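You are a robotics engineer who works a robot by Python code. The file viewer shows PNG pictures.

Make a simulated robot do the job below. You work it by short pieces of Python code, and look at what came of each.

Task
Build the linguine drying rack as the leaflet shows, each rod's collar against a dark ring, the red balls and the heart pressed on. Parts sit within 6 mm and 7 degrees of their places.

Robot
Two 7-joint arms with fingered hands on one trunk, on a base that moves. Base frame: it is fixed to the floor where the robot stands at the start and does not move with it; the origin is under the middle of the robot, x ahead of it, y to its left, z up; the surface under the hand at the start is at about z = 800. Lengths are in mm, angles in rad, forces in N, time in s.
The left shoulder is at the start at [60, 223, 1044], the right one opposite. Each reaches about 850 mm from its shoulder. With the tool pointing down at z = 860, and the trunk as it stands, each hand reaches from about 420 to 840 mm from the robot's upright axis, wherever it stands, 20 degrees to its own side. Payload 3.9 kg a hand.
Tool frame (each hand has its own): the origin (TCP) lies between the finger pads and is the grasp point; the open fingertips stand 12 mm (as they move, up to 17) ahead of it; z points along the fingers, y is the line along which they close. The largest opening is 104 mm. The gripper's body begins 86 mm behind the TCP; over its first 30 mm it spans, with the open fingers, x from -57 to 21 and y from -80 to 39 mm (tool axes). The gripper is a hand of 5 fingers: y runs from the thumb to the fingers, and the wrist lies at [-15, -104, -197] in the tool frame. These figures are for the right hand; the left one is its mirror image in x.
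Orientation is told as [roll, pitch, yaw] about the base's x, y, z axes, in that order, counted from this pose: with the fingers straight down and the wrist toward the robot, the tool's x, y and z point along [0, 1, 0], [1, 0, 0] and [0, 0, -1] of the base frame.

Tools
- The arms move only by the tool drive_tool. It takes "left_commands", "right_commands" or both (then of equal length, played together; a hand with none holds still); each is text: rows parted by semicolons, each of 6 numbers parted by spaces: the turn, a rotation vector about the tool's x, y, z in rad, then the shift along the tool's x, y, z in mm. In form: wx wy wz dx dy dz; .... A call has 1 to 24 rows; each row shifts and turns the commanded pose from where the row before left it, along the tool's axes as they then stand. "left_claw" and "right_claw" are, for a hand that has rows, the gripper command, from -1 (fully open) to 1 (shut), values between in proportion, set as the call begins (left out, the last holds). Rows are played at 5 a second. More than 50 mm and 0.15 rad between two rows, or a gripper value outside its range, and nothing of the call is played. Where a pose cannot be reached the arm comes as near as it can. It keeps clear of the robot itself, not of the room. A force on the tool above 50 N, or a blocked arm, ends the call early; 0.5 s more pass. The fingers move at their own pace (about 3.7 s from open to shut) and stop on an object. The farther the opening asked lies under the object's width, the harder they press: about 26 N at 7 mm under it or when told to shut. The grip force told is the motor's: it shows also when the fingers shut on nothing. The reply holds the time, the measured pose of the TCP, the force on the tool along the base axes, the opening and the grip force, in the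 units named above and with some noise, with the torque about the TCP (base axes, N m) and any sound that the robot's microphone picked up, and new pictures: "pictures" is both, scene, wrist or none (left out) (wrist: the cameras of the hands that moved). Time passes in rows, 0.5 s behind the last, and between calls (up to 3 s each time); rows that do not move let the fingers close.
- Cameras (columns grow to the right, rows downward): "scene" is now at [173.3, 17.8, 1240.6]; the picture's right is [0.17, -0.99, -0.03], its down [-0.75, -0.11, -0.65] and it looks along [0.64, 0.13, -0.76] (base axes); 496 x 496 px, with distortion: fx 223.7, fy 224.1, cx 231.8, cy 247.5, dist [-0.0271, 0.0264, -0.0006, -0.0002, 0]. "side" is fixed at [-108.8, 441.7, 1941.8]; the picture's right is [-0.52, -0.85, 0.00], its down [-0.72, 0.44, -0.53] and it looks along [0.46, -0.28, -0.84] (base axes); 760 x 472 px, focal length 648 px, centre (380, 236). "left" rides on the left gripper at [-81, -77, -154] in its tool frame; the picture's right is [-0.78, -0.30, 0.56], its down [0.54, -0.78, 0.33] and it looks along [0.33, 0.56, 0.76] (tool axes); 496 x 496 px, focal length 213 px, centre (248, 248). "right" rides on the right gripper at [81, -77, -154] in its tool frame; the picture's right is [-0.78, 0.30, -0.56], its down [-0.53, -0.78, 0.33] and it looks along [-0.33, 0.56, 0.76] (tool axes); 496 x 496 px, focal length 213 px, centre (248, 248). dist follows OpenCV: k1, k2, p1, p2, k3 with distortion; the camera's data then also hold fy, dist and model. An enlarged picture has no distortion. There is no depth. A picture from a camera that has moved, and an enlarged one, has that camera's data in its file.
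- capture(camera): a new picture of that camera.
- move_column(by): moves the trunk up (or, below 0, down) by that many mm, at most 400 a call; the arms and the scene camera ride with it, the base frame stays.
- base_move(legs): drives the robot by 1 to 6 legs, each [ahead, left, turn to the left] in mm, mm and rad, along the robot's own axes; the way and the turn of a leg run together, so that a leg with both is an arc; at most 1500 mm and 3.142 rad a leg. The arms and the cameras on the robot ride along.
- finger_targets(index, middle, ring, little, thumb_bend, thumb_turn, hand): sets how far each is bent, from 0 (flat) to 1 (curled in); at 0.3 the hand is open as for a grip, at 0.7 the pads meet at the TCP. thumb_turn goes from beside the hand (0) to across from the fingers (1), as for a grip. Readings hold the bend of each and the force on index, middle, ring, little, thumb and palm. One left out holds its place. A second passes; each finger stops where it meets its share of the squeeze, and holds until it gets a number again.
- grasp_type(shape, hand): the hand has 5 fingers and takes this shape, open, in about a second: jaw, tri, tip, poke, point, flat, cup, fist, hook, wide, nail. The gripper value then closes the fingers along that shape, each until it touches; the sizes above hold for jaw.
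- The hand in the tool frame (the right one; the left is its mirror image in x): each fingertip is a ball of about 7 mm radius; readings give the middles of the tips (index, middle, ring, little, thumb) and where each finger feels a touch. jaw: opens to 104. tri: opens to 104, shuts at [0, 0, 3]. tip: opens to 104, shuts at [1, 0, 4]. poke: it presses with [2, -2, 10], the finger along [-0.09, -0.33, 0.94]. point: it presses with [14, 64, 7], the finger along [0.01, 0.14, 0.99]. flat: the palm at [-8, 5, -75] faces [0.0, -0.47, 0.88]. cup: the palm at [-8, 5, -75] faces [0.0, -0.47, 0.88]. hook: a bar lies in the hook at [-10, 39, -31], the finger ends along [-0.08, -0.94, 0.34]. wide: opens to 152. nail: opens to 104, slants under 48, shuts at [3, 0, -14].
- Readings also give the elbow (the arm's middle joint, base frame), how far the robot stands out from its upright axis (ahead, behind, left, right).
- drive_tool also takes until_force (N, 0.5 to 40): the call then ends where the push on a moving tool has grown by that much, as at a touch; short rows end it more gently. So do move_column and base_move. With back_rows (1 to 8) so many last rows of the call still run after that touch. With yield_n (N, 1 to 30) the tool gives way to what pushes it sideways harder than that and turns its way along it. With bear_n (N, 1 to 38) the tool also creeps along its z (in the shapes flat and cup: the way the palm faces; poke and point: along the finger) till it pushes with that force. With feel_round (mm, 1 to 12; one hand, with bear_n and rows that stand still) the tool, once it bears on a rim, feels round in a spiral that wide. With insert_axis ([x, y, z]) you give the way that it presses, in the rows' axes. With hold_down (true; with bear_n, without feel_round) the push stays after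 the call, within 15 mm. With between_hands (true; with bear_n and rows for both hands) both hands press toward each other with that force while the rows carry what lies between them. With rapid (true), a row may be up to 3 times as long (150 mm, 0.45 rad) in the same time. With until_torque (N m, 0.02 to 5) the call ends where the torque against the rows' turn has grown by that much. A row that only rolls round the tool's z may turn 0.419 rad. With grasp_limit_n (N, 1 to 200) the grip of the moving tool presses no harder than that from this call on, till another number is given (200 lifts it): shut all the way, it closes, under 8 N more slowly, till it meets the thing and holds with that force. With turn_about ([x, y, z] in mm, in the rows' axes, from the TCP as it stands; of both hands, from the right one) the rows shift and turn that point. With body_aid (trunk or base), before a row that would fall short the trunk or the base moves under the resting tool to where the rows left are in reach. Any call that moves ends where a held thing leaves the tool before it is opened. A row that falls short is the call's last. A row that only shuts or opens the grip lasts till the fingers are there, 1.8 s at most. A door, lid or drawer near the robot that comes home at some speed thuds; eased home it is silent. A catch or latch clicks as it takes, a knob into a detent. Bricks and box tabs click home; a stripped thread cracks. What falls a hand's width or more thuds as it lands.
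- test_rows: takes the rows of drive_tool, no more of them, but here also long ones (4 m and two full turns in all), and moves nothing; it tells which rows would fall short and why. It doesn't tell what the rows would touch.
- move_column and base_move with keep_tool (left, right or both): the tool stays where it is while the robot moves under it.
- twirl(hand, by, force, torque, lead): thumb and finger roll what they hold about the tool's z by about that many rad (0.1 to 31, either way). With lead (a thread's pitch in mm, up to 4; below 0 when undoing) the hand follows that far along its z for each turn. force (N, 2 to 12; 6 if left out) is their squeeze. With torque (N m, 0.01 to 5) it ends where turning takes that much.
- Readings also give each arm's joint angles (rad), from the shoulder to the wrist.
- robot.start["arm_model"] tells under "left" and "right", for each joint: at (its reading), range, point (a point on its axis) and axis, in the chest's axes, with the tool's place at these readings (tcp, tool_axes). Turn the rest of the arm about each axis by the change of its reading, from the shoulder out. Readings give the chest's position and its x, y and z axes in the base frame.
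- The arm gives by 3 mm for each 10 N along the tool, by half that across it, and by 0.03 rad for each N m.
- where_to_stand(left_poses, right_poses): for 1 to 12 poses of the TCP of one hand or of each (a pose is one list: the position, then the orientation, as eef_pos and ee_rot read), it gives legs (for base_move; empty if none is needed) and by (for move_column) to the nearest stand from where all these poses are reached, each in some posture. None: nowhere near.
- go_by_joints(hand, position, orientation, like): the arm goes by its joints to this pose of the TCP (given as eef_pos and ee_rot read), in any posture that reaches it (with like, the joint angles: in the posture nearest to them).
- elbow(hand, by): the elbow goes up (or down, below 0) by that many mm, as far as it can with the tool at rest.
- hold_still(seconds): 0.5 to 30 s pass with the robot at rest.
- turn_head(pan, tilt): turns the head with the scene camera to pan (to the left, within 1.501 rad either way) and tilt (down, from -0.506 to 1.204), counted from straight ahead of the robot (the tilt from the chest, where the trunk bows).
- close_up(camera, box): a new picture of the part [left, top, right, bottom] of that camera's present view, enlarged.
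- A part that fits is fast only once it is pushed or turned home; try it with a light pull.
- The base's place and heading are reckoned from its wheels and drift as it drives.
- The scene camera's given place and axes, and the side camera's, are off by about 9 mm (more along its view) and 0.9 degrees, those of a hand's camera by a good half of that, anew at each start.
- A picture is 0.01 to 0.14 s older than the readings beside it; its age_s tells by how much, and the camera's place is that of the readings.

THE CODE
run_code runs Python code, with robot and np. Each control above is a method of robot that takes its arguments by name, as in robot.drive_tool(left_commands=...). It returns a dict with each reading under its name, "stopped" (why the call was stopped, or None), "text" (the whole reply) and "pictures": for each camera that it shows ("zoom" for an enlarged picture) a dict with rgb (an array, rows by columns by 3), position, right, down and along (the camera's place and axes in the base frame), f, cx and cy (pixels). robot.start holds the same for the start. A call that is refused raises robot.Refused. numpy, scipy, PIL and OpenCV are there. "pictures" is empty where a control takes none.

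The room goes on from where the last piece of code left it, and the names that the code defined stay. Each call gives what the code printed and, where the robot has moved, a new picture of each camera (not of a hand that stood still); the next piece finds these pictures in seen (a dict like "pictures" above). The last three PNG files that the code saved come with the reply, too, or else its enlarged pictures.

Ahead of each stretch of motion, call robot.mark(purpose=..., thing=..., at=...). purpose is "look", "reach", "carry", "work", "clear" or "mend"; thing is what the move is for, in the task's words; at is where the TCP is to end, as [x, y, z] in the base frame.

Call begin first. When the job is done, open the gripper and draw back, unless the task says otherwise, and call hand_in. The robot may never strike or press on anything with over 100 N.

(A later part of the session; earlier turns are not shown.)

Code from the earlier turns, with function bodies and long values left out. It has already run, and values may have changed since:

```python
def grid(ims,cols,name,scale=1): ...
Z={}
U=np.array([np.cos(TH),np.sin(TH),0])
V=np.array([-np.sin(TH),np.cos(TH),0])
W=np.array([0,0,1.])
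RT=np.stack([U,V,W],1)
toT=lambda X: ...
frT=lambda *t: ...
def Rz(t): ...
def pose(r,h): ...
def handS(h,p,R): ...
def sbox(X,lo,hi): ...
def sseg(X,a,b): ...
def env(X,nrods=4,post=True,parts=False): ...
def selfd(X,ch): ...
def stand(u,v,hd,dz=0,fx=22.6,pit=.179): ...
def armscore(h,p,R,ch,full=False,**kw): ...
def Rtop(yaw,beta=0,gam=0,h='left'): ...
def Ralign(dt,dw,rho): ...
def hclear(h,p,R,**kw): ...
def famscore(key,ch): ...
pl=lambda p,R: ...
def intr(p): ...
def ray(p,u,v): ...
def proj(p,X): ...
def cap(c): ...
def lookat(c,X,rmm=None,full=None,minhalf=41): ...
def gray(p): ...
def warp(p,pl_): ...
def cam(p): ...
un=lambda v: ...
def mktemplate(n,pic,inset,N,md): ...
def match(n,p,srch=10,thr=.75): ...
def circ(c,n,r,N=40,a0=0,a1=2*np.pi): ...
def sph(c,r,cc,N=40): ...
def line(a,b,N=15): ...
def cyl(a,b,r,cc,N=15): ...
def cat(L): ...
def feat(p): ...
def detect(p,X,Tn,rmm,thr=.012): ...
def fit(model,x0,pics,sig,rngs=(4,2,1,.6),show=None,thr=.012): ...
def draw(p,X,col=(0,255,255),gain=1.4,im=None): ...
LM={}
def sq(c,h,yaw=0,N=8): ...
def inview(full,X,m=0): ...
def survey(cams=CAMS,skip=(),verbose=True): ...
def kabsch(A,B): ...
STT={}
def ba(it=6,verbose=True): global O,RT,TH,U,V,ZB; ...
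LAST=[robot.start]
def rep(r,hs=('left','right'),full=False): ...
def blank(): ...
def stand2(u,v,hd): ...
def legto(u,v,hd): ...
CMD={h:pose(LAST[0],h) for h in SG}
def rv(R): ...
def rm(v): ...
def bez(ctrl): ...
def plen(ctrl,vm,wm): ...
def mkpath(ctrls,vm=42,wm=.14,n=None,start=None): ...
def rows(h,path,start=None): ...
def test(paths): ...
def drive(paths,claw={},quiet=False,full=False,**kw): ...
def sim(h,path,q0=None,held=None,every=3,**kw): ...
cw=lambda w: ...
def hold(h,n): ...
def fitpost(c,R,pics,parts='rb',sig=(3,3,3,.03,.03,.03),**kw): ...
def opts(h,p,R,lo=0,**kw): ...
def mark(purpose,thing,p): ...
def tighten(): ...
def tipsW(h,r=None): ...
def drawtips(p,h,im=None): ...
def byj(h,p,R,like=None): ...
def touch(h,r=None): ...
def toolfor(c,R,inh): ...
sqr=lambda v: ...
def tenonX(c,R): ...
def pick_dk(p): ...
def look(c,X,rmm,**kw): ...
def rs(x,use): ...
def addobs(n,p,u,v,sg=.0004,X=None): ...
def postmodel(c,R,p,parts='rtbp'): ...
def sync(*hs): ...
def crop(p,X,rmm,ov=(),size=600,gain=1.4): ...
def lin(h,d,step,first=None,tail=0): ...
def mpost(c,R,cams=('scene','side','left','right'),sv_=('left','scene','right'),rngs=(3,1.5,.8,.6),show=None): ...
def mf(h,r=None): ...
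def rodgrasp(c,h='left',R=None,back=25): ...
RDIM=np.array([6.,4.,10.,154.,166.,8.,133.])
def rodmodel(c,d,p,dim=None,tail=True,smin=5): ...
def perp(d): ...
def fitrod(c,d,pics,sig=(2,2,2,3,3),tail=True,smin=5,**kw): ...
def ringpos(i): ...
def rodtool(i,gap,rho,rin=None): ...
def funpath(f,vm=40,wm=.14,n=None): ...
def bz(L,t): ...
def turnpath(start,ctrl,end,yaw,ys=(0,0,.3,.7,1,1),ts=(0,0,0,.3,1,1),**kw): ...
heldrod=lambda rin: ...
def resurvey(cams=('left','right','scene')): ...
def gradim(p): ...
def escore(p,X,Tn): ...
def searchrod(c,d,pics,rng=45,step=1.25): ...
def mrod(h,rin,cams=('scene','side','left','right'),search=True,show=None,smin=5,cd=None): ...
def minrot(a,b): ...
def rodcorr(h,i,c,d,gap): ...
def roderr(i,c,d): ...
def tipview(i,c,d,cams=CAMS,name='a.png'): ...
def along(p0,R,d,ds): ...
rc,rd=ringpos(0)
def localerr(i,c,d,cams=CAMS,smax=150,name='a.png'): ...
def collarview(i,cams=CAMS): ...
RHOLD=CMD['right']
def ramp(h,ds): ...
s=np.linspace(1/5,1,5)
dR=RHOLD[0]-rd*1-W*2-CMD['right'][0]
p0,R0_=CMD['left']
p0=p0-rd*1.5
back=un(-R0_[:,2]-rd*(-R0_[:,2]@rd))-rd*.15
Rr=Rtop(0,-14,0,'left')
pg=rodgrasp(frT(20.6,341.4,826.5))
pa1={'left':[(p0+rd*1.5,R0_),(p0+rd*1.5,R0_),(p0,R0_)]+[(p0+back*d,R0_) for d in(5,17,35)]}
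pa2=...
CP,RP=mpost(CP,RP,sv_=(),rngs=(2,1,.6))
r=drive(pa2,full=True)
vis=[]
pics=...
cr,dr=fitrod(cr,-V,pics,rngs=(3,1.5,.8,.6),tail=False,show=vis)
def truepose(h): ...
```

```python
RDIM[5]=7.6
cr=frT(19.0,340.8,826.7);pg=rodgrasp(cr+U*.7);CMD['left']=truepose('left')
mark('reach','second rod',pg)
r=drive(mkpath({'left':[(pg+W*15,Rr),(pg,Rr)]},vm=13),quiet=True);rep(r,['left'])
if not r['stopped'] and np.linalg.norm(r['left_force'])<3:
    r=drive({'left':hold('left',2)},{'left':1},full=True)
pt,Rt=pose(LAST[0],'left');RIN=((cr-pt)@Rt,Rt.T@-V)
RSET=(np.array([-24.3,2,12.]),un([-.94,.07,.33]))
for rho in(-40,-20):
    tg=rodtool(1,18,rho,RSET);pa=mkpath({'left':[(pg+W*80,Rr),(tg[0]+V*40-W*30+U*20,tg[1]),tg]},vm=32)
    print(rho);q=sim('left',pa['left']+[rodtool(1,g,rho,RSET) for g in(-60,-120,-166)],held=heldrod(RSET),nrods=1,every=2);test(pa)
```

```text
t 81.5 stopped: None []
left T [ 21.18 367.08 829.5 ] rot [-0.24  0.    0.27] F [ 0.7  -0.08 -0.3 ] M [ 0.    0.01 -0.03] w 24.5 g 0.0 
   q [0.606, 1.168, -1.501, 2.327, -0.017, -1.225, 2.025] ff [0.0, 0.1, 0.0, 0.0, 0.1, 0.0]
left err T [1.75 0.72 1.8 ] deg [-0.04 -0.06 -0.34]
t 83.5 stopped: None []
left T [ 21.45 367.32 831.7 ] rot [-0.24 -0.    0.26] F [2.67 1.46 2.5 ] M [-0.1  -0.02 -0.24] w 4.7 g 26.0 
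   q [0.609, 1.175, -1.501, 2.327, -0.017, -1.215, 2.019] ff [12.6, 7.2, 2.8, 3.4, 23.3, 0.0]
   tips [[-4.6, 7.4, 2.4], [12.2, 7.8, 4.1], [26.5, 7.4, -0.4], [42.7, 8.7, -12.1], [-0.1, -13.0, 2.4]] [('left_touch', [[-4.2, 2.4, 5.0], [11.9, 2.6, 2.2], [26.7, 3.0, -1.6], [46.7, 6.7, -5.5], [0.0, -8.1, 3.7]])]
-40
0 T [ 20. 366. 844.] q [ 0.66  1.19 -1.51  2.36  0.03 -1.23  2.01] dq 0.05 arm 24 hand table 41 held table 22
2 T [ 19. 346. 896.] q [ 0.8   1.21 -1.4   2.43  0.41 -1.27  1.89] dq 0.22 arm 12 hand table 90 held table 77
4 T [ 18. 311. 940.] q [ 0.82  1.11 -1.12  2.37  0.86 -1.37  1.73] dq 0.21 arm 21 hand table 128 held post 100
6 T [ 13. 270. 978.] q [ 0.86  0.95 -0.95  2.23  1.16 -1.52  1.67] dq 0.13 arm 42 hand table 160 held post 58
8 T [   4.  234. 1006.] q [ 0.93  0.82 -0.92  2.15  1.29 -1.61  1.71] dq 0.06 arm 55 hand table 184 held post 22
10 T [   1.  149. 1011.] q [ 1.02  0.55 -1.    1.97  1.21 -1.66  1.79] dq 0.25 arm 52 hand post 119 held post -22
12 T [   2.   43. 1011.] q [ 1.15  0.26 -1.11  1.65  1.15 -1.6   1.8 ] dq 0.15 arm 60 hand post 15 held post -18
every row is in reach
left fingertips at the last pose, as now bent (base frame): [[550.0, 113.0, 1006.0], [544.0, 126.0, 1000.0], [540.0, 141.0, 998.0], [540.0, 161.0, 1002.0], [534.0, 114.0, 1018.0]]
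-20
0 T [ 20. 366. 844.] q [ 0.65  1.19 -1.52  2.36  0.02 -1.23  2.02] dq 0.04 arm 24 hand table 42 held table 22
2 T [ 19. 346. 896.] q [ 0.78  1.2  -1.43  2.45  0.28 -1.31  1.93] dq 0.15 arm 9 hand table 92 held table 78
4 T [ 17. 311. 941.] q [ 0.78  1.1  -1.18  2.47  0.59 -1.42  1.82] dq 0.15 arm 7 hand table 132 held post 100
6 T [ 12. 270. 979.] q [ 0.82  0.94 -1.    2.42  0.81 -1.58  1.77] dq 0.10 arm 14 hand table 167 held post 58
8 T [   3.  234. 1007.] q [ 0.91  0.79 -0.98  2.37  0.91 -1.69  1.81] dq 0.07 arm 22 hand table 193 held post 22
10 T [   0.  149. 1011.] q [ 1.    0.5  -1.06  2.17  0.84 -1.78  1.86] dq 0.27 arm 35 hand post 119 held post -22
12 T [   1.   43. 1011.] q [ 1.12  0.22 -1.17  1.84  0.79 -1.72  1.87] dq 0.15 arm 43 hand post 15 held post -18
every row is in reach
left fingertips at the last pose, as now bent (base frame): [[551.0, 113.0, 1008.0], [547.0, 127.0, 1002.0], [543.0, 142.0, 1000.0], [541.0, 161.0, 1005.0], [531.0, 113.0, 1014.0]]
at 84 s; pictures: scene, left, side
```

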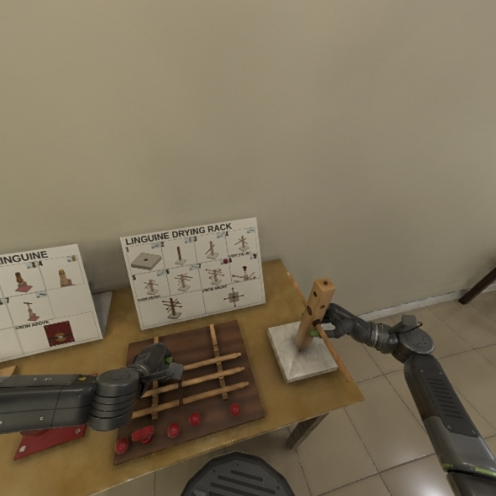

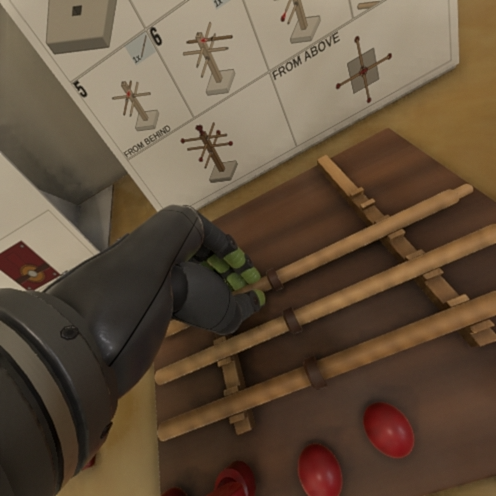

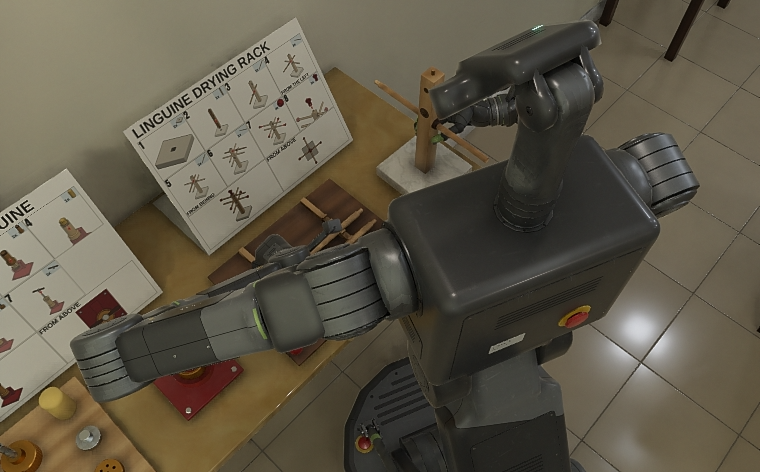

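```python
sync('left');tg=rodtool(1,18,-35,RSET);pa=mkpath({'left':[(pg+W*90,Rr),(tg[0]+V*40-W*25+U*15,tg[1]),tg]},vm=28)
mark('carry','second rod',rodtool(1,-166,-35,RSET)[0])
r=drive(pa,full=True);rep(r,['right'])
resurvey();vis=[];cr,dr,rin=mrod('left',RSET,show=vis);print(rin[0],rin[1]*100)
CP,RP=mpost(CP,RP,sv_=(),rngs=(1.5,.8,.6));roderr(1,cr,dr)
grid([sqr(v) for v in vis],2,'a.png',1.5)
```

```text
left err T [  19.21  119.13 -114.26] deg [  5.17 -27.52   1.77]
t 85.0 stopped: stopped in row 4 (left hand): the held thing left the tool; the commanded pose is now the measured one []
left T [ 19.72 346.56 896.9 ] rot [-0.27  0.11  0.26] F [ 0.19 -0.05 -0.5 ] M [-0.02  0.03  0.  ] w 0.1 g 26.0 
   q [0.792, 1.208, -1.417, 2.456, 0.354, -1.29, 1.915] ff [0.0, 0.0, 0.1, 0.1, 0.1, 0.1]
   tips [[-5.6, 4.1, 4.8], [10.9, 2.3, 2.8], [27.9, 4.2, -0.2], [43.0, 6.2, -11.6], [1.6, -0.8, 0.5]] []
t 85.0 stopped: stopped in row 4 (left hand): the held thing left the tool; the commanded pose is now the measured one []
right T [ -0.64  -0.92 931.3 ] rot [ 1.42 -0.03  0.26] F [-0.47 -1.74 -0.2 ] M [-0.1  -0.26 -0.04] w 22.8 g 25.5 
   q [0.284, 0.356, -0.11, 1.346, 1.826, -1.309, -0.054] ff [13.2, 6.0, 2.7, 4.1, 25.1, 0.1]
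rod collar [ 16.98 320.87 881.84] dir*160 [  -5.08 -149.71  -56.23] (171, 0.42)
[-20.77  -0.98  21.52] [-80.92   1.18  58.75]
post [ 0.25 -0.47 -0.49] [-0.08 -0.    0.43] (562, 0.13)
tip gap 149.7 lateral at ring [   6.51   -0.29 -240.75] angle [20.21  0.15 -2.22]
at 85 s; pictures: scene, left, side, a.png
```

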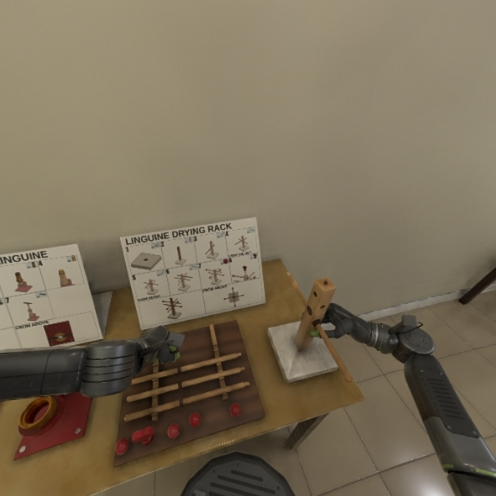

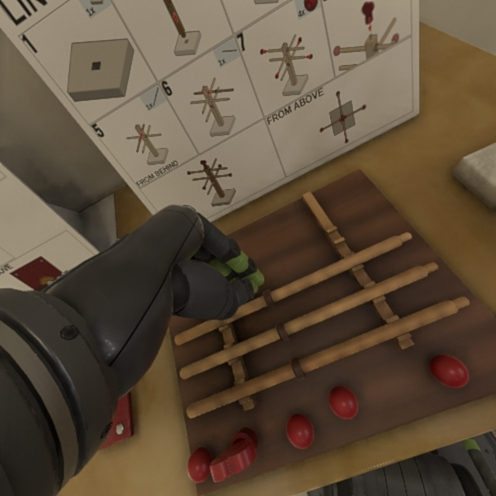

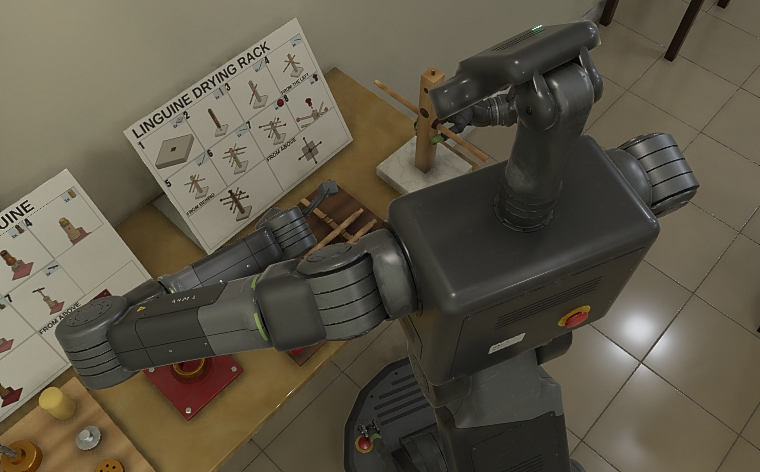

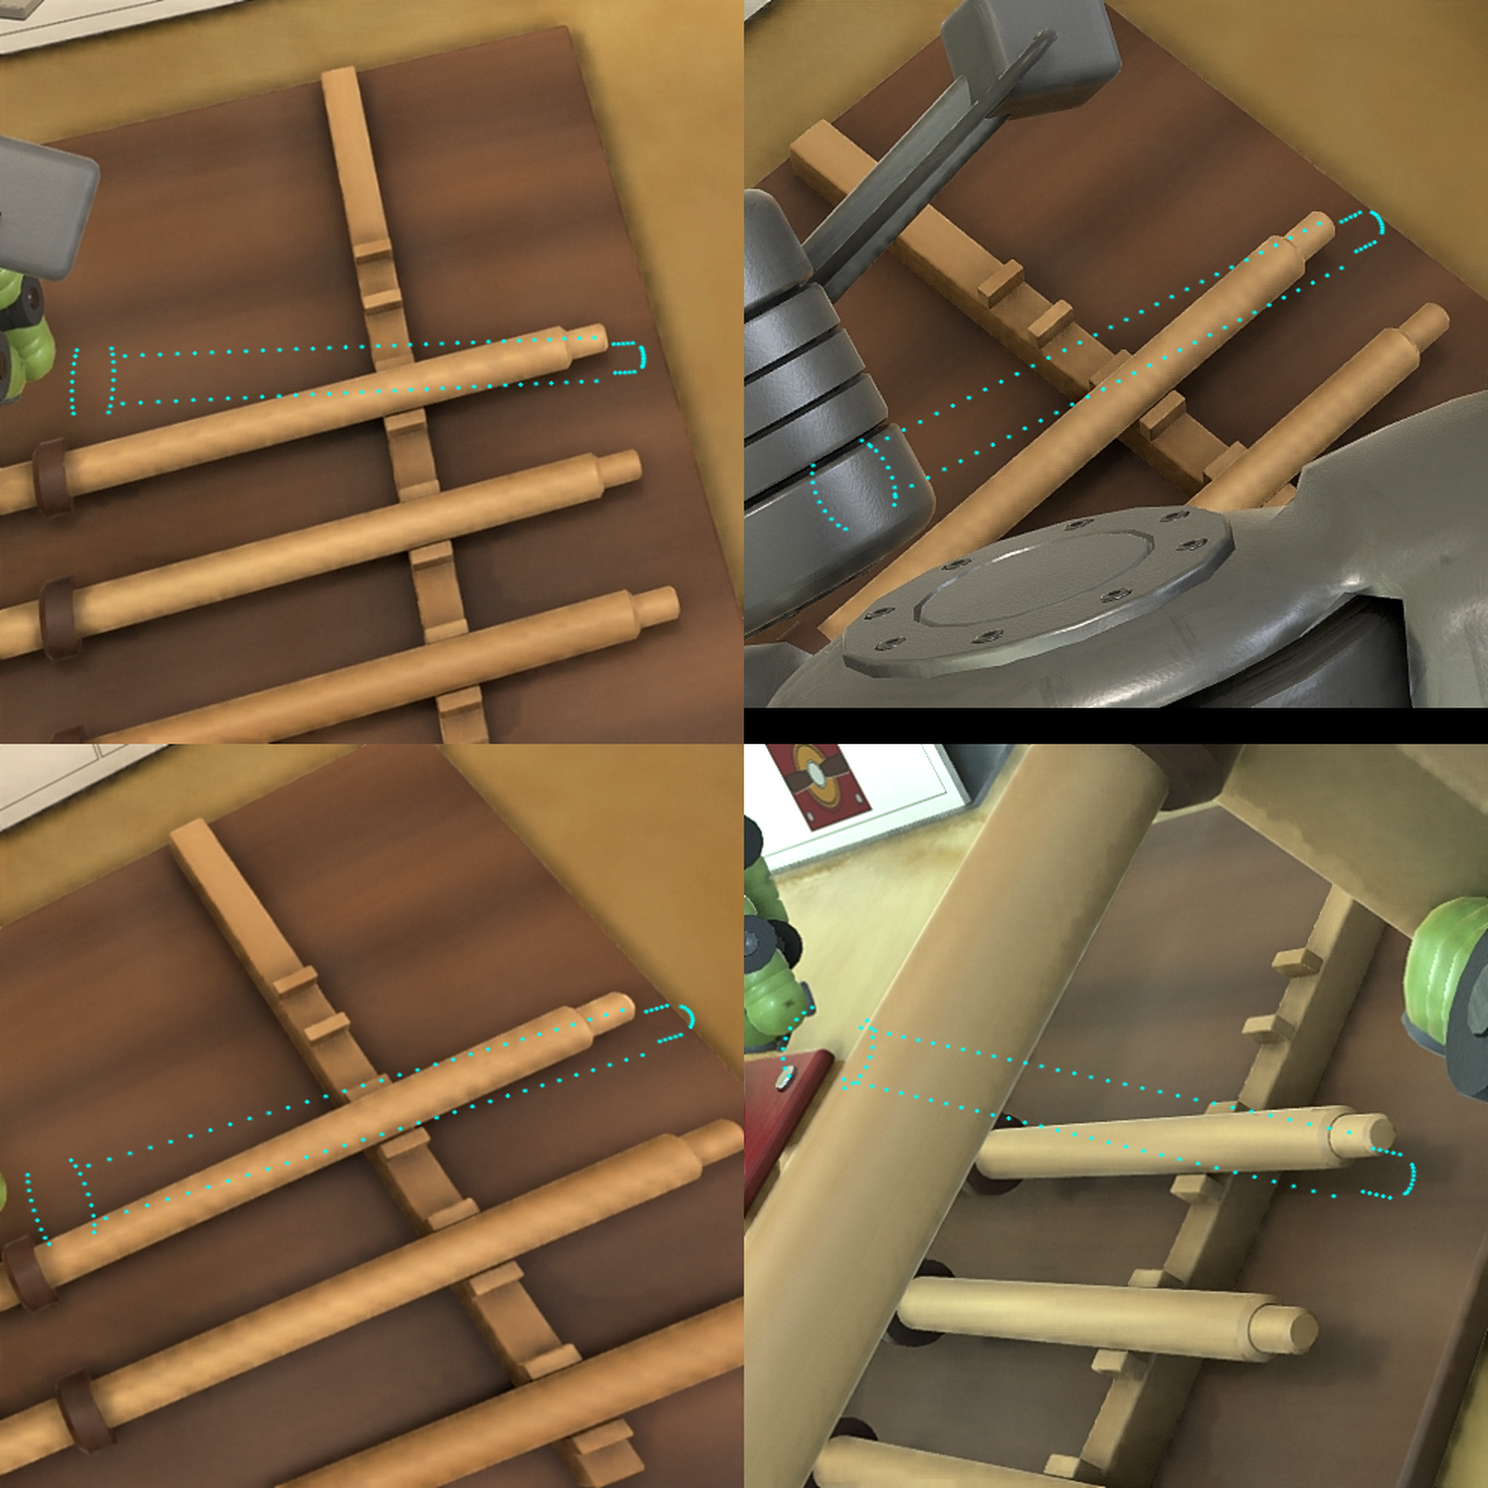

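```python
vis=[];cr=frT(19,341,826.7);pics=[look(k,[cr+V*135,cr-V*168],15) for k in['scene','left']]+[look('right',[cr,cr-V*166],10),look('side',[cr,cr-V*166],10)]
best=None
for dv in(-6,-3,0,3,6):
    c_,d_=fitrod(cr+V*dv,-V,pics,rngs=(3,1.5,.8,.6),tail=False);sc_=0
    for p in pics: X,Tn=rodmodel(c_,d_,p,tail=False);sc_+=escore(p,X[-27:],Tn[-27:]).mean()
    print(toT(c_),d_@RT*160,fit.q,sc_)
    if best is None or sc_>best[0]: best=(sc_,c_,d_)
cr,dr=best[1:];cr[2]=826.7
grid([sqr(draw(p,rodmodel(cr,dr,p,tail=False)[0])) for p in pics],4,'a.png')
Rr=Rtop(0,-12,0,'left')
def rodgrasp(c,R,back=25,depth=.8): return c+V*back-R@[0,0,depth]
pg=rodgrasp(cr,Rr);CMD['left']=truepose('left')
mark('mend','second rod',pg)
r=drive(mkpath({'left':[(pg+W*45,Rr),(pg+W*19,Rr)]},n=6),{'left':cw(22)},full=True)
resurvey();print(toT(truepose('left')[0]),toT(pg))
```

```text
[ 19.85 335.97 822.92] [  -2.01 -159.87    6.15] (337, 0.25) -0.009553900435918167
[ 19.58 340.77 823.36] [  -0.21 -159.98    2.64] (362, 0.27) 0.03213649998007969
[ 19.36 341.51 823.86] [   0.24 -159.99    1.67] (358, 0.26) 0.02439704535137454
[ 19.34 341.52 823.88] [   0.25 -159.99    1.65] (358, 0.25) 0.024174204845580114
[ 19.58 345.98 823.21] [   0.68 -160.      0.79] (328, 0.27) -0.04022905489059174
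left err T [ 0.66 -0.12  0.52] deg [ 0.14 -0.06 -0.11]
t 86.8 stopped: None []
left T [ 20.24 365.82 847.  ] rot [-0.21 -0.    0.26] F [0.88 0.18 0.5 ] M [-0.    0.02 -0.01] w 22.8 g 0.0 
   q [0.651, 1.164, -1.497, 2.377, 0.044, -1.307, 1.977] ff [0.0, 0.1, 0.0, 0.0, 0.0, 0.0]
   tips [[-6.5, 17.6, 4.0], [11.7, 17.9, 3.6], [27.6, 17.7, -0.6], [42.7, 21.3, -11.9], [-0.3, -20.0, 2.7]] []
[ 19.92 365.72 847.01] [ 19.55 365.96 827.48]
at 87 s; pictures: scene, left, side, a.png
```

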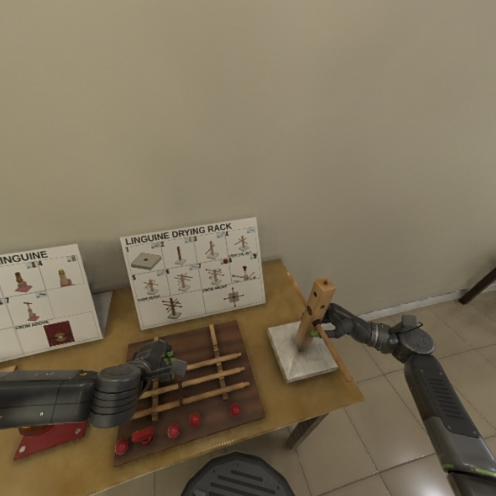

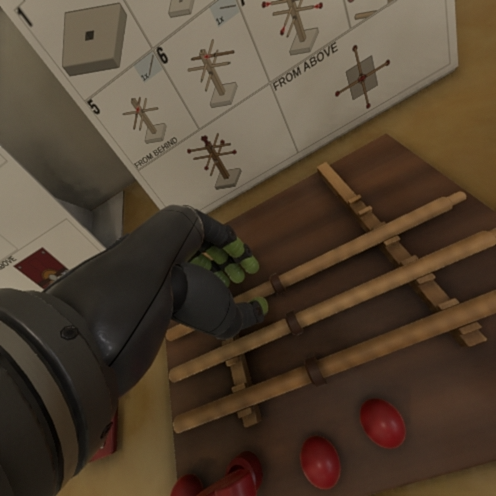

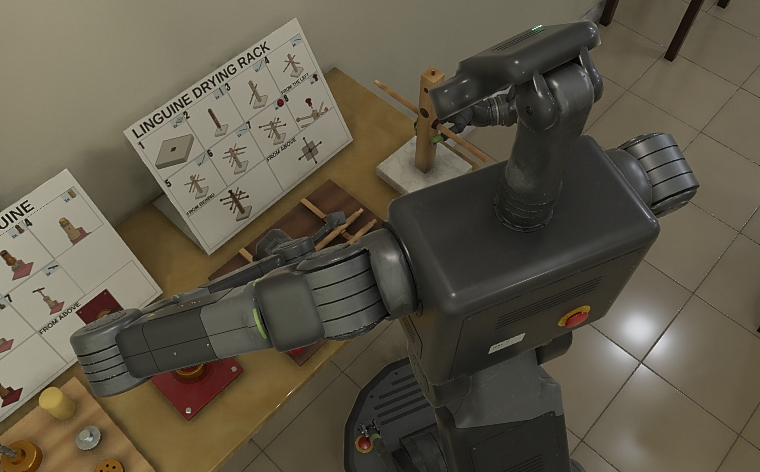

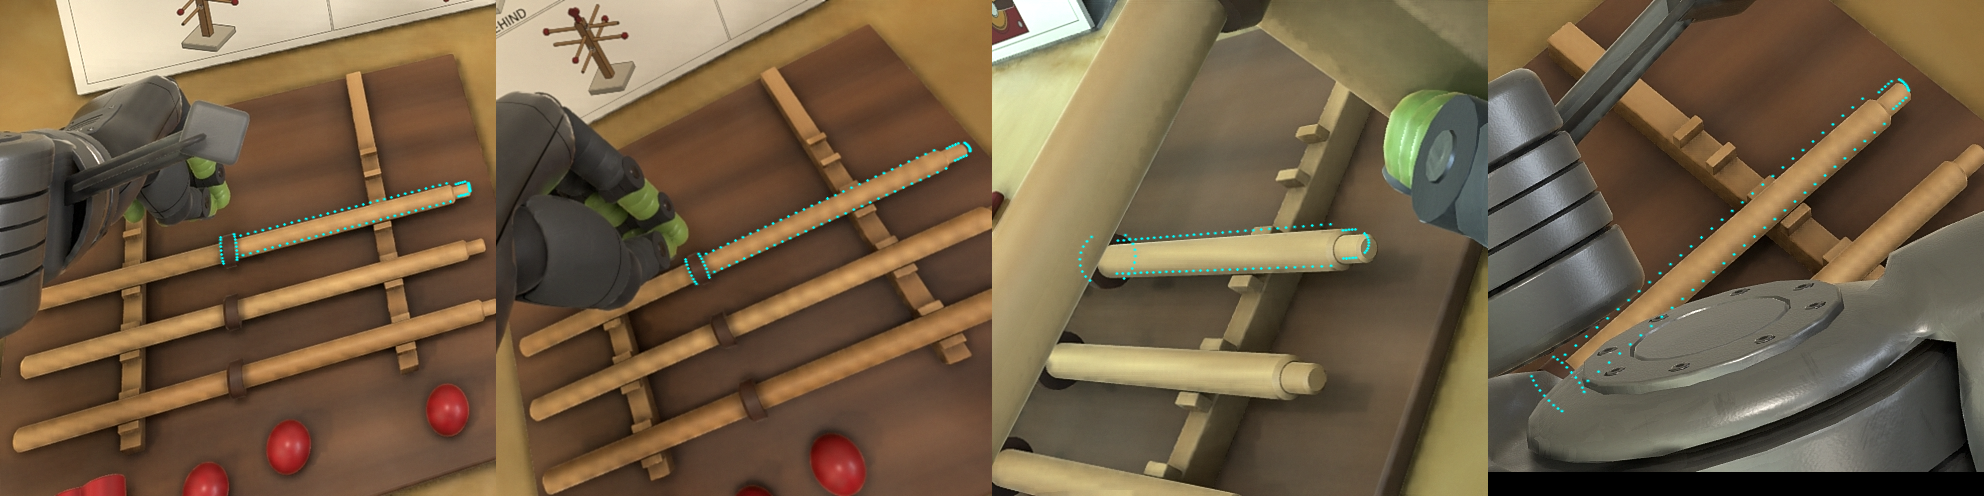

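```python
def oldpic(p):
    q=pick_dk({k:v for k,v in p.items()});t=STT[0];Rs=Rz(t[2]);q['position']=Rs@p['position']+[t[0],t[1],0]
    for k in('right','down','along'): q[k]=Rs@p[k]
    return q
OP=[oldpic(Z[k]) for k in['sc_t1','sc_t2','r_t3','r_tray','l_tray','sd_tray','sc_tray']]
print('h2',toT(LM['h2']),'balls',[toT(LM[b]) for b in['b1','b2','b3','b4']])
for u in(57.5,19.5,-18.5,-56.5):
    c_,d_=fitrod(frT(u,341,825.5),-V,OP,rngs=(2.5,1.5,.8,.6));print(toT(c_),d_@RT*160,fit.q)
pics=[look(k,[cr+V*135,cr-V*168],15) for k in['scene','left']]+[look('left',cr,25),look('left',cr-V*150,25),look('scene',cr-V*150,25)]
c_,d_=fitrod(frT(19,341,825),-V,pics,rngs=(2.5,1.5,.8,.6));print('now',toT(c_),d_@RT*160,fit.q);blank()
```

```text
h2 [110.88 274.34 852.64] balls [array([-100.95,  221.98,  818.71]), array([-95.67, 317.96, 818.93]), array([-104.7 ,  366.87,  818.85]), array([-102.96,  476.74,  818.72])]
[ 57.9  340.66 826.53] [   0.01 -160.     -0.19] (647, 0.24)
[ 19.72 340.64 826.78] [   0.26 -160.     -0.44] (579, 0.23)
[-17.86 340.9  826.42] [  -0.26 -160.      0.18] (574, 0.22)
[-56.08 340.54 826.76] [   0.16 -160.     -0.41] (576, 0.2)
now [ 18.32 341.54 826.4 ] [   0.27 -160.      0.99] (388, 0.17)
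at 87 s; pictures: z.png
```

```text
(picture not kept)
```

```python
cr=frT(18.5,341.4,826.6);pg=rodgrasp(cr,Rr);CMD['left']=truepose('left')
r=drive({'left':lin('left',pg-CMD['left'][0],7)},quiet=True);rep(r,['left'])
resurvey();tp=truepose('left');print(toT(tp[0]),toT(pg));CMD['left']=tp
r=drive({'left':[(pg,Rr),(pg,Rr)]+[(pg,Rr)]*3},{'left':1},full=True,grasp_limit_n=16)
resurvey();print(toT(truepose('left')[0]))
ims=[crop(look(k,pg,30),pg,40,size=600) for k in('left','scene','right')];grid(ims,3,'a.png')
```

```text
t 87.8 stopped: None []
left T [ 17.95 365.52 827.1 ] rot [-0.21 -0.    0.26] F [-0.39  0.1  -0.6 ] M [ 0.02 -0.01  0.03] w 21.8 g 0.0 
   q [0.613, 1.141, -1.51, 2.328, -0.007, -1.279, 2.0] ff [0.0, 0.0, 0.0, 0.1, 0.0, 0.1]
[ 18.55 365.73 827.21] [ 18.55 366.57 827.38]
left err T [-0.52  0.6   2.02] deg [ 0.14  0.11 -0.28]
t 89.3 stopped: None []
left T [ 18.03 367.17 829.4 ] rot [-0.21  0.    0.26] F [ 2.4  -1.47  1.9 ] M [ 0.06 -0.01 -0.27] w 4.2 g 16.7 
   q [0.616, 1.152, -1.508, 2.332, 0.0, -1.267, 1.993] ff [8.7, 3.9, 3.4, 5.5, 16.5, 0.0]
   tips [[-6.9, 9.6, 3.9], [10.8, 9.7, 4.1], [28.4, 8.9, 1.4], [43.3, 9.3, -11.8], [-0.1, -11.1, 2.5]] [('left_touch', [[-6.1, 6.0, 3.9], [11.6, 4.8, 1.8], [27.3, 3.7, -1.0], [44.8, 9.0, -4.4], [0.2, -6.3, 2.8]])]
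[ 18.21 366.83 829.25]
at 89 s; pictures: scene, left, side, a.png
```

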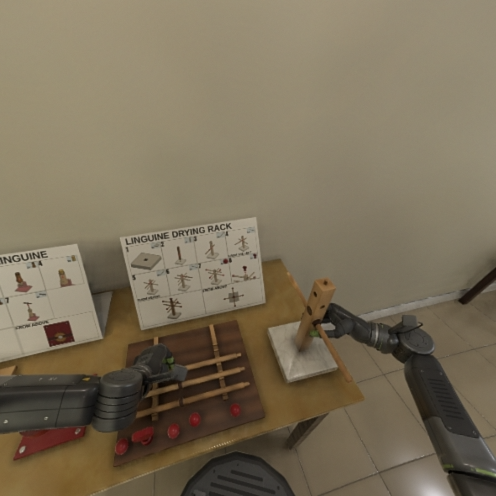

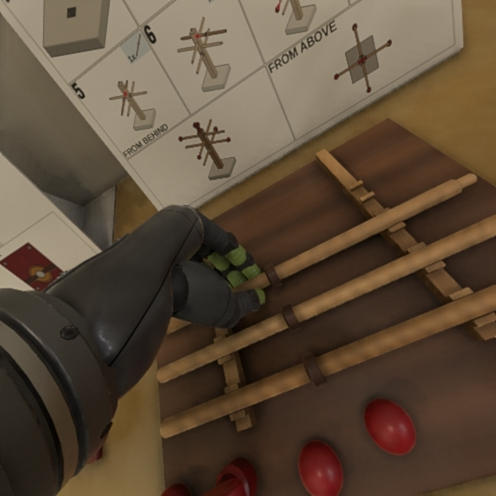

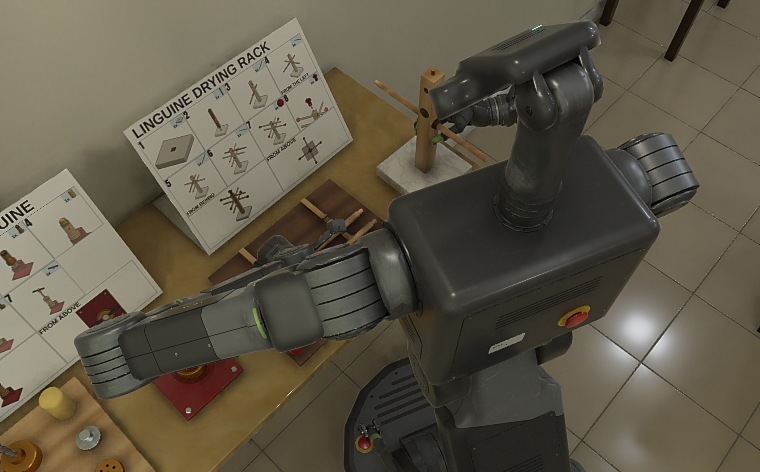

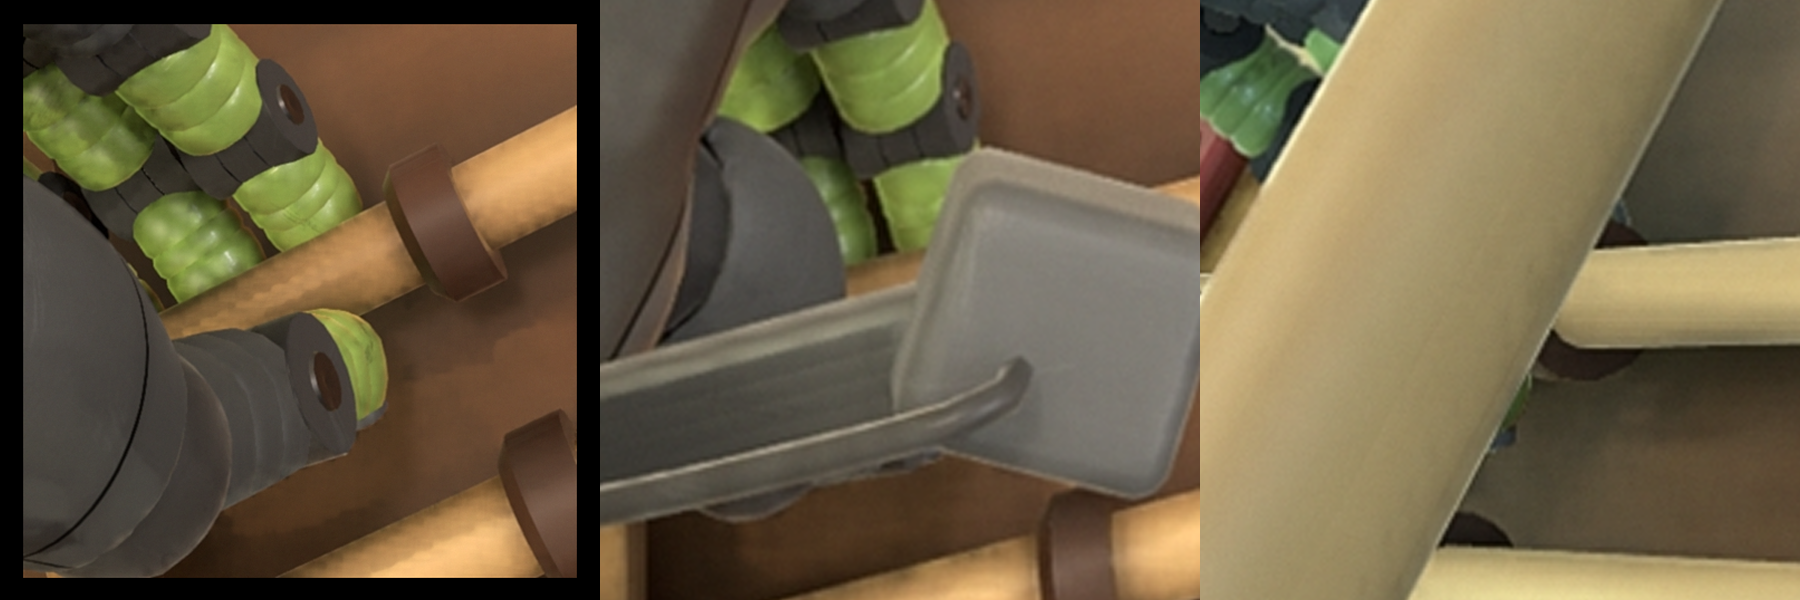

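```python
print(LAST[0]['left_bend'])
r=robot.finger_targets(little=0.45,hand='left');rep(r,['left'],True);print(r['left_bend'],r['left_shape'])
```

```text
[0.67, 0.68, 0.68, 0.69, 0.68, 1.0]
t 90.3 stopped: None []
left T [ 16.09 367.17 828.4 ] rot [-0.21  0.01  0.27] F [-3.57  0.96  0.8 ] M [-0.03 -0.04  0.11] w 6.9 g 18.3 
   q [0.613, 1.148, -1.508, 2.332, 0.0, -1.272, 2.004] ff [7.6, 4.8, 4.2, 4.7, 14.9, 0.1]
   tips [[-6.1, 10.3, 5.1], [10.8, 9.7, 4.1], [28.0, 9.8, 1.2], [45.5, 22.4, -11.1], [-0.4, -9.9, 3.3]] [('left_touch', [[-6.3, 6.2, 5.5], [10.8, 5.6, 1.6], [26.9, 4.8, -1.3], [43.4, 28.4, -7.8], [0.0, -5.2, 2.9]])]
[0.66, 0.67, 0.68, 0.58, 0.68, 1.0] fingers
at 90 s; pictures: scene, left, side
```

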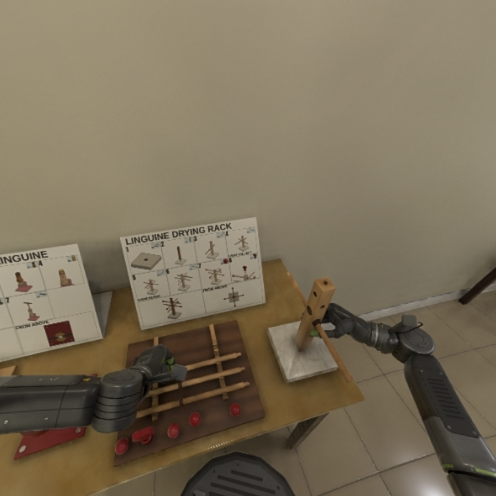

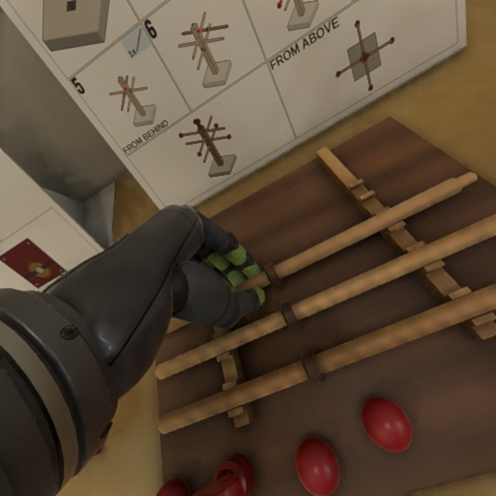

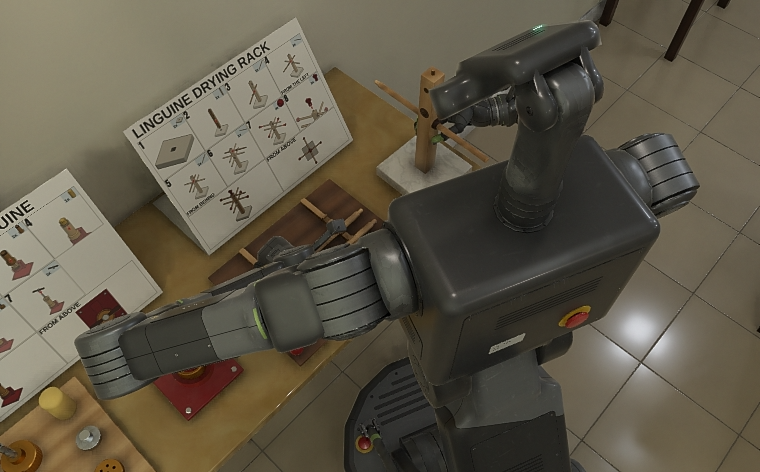

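```python
mark('carry','second rod',rodtool(1,-166,-35,RSET)[0])
r=drive({'left':ramp('left',[W*x for x in(2,4,7,11,16,20)])},full=True)
pt,Rt=pose(r,'left');RIN=((cr+W*19-pt)@Rt,Rt.T@-V)
resurvey();vis=[];cr,dr,rin=mrod('left',RIN,show=vis);print(rin[0],rin[1]*100);grid([sqr(v) for v in vis],4,'a.png')
```

```text
left err T [-0.84  0.17  0.22] deg [-0.03  0.29  0.18]
t 92.0 stopped: None []
left T [ 17.74 366.73 847.6 ] rot [-0.21  0.01  0.27] F [-0.72  0.4  -0.8 ] M [ 0.01  0.01 -0.05] w 6.8 g 14.3 
   q [0.635, 1.173, -1.482, 2.384, 0.047, -1.302, 1.976] ff [7.4, 4.2, 2.3, 0.0, 14.8, 0.0]
   tips [[-5.7, 11.2, 4.9], [10.8, 11.2, 4.2], [28.0, 8.1, 1.1], [44.3, 31.2, -11.8], [-0.4, -9.9, 3.3]] [('left_touch', [[-4.7, 7.7, 4.8], [9.7, 5.5, 2.4], [25.8, 4.5, -2.5], None, [0.2, -5.2, 3.2]])]
rod collar [ 19.54 341.03 840.88] dir*160 [  -0.25 -158.4   -22.54] (336, 0.16)
[-23.74   1.67  11.92] [-93.89  -0.34  34.42]
at 92 s; pictures: scene, left, side, a.png
```

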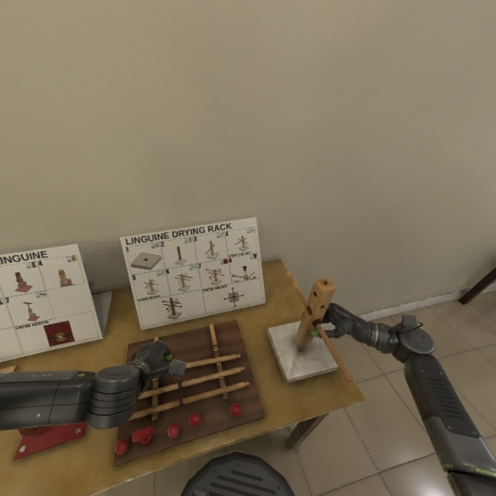

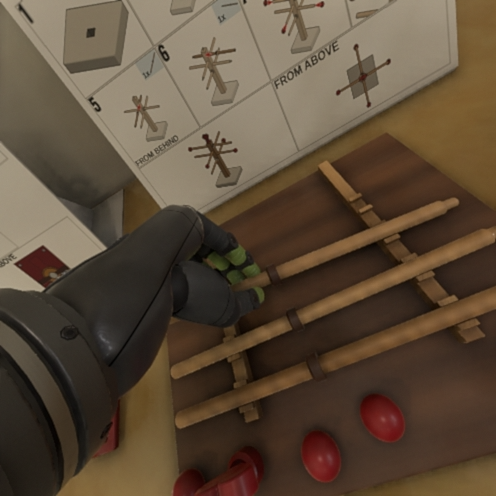

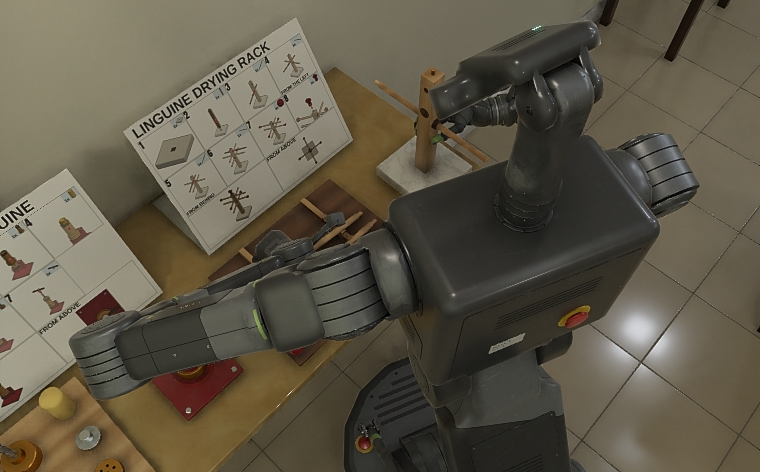

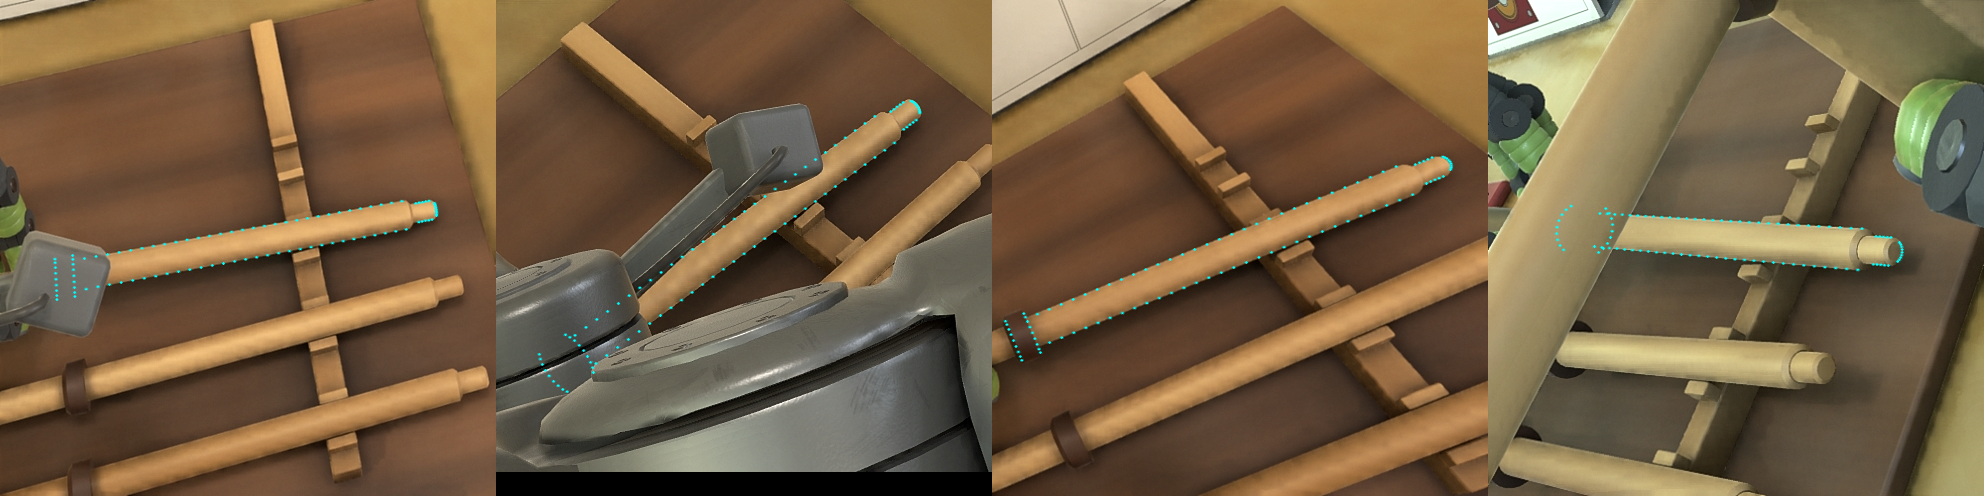

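```python
Rr=Rtop(0,-2,0,'left');cr=frT(18.8,341.4,826.6);pg=rodgrasp(cr,Rr,back=25.3,depth=2.8)-U*1.0
CMD['left']=truepose('left')
mark('mend','second rod',pg)
r=drive(mkpath({'left':[(pg,Rr)]},n=6),full=True)
```

```text
left err T [-0.01  1.7   3.6 ] deg [-1.21  0.06  0.2 ]
t 93.3 stopped: stopped in row 5 (left hand): the held thing left the tool; the commanded pose is now the measured one []
left T [ 17.79 368.49 833.  ] rot [-0.06  0.    0.27] F [ 0.04 -0.22 -0.4 ] M [0. 0. 0.] w 0.0 g 0.1 
   q [0.682, 1.054, -1.531, 2.335, 0.089, -1.487, 1.899] ff [0.6, 0.0, 0.0, 0.0, 0.1, 0.0]
   tips [[-5.8, 9.3, 4.0], [10.7, 6.6, 1.5], [26.9, 5.7, -0.7], [43.0, 36.5, -10.8], [0.3, 1.6, -0.9]] [('left_touch', [[-7.1, 11.7, -13.5], None, None, None, None])]
at 93 s; pictures: scene, left, side
```

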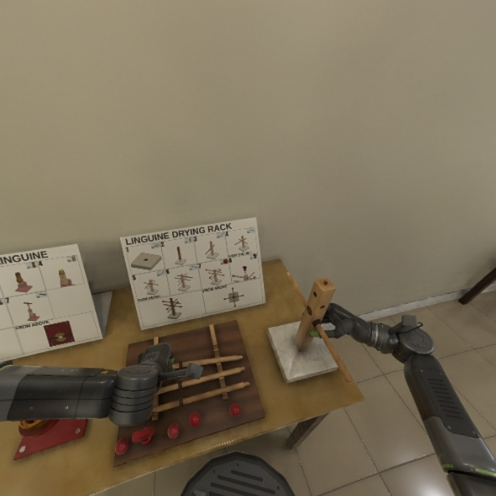

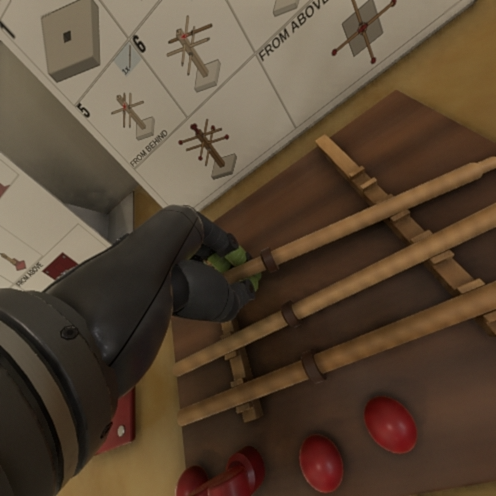

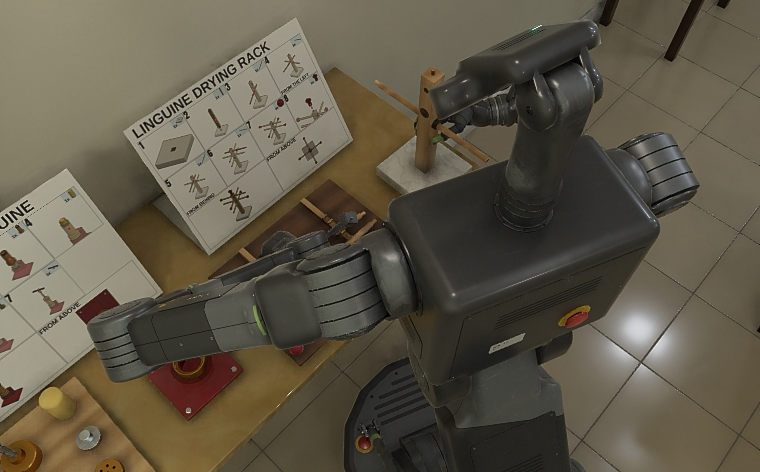

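```python
resurvey();vis=[];cr,dr,rin=mrod('left',None,show=vis,cd=(frT(19,341.4,843),un(-V-W*.12)));print(rin[0],rin[1]*100)
pics=[look(k,[cr-dr*135,cr+dr*168],15) for k in['scene','left']]
grid([sqr(v) for v in vis]+[draw(p,rodmodel(cr,dr,p)[0]) for p in pics],3,'a.png',1.3)
```

```text
rod collar [ 22.23 341.15 844.77] dir*160 [  -5.69 -157.36  -28.38] (291, 0.16)
[-28.02   4.27 -10.22] [-97.19  -3.86  23.22]
at 93 s; pictures: a.png
```

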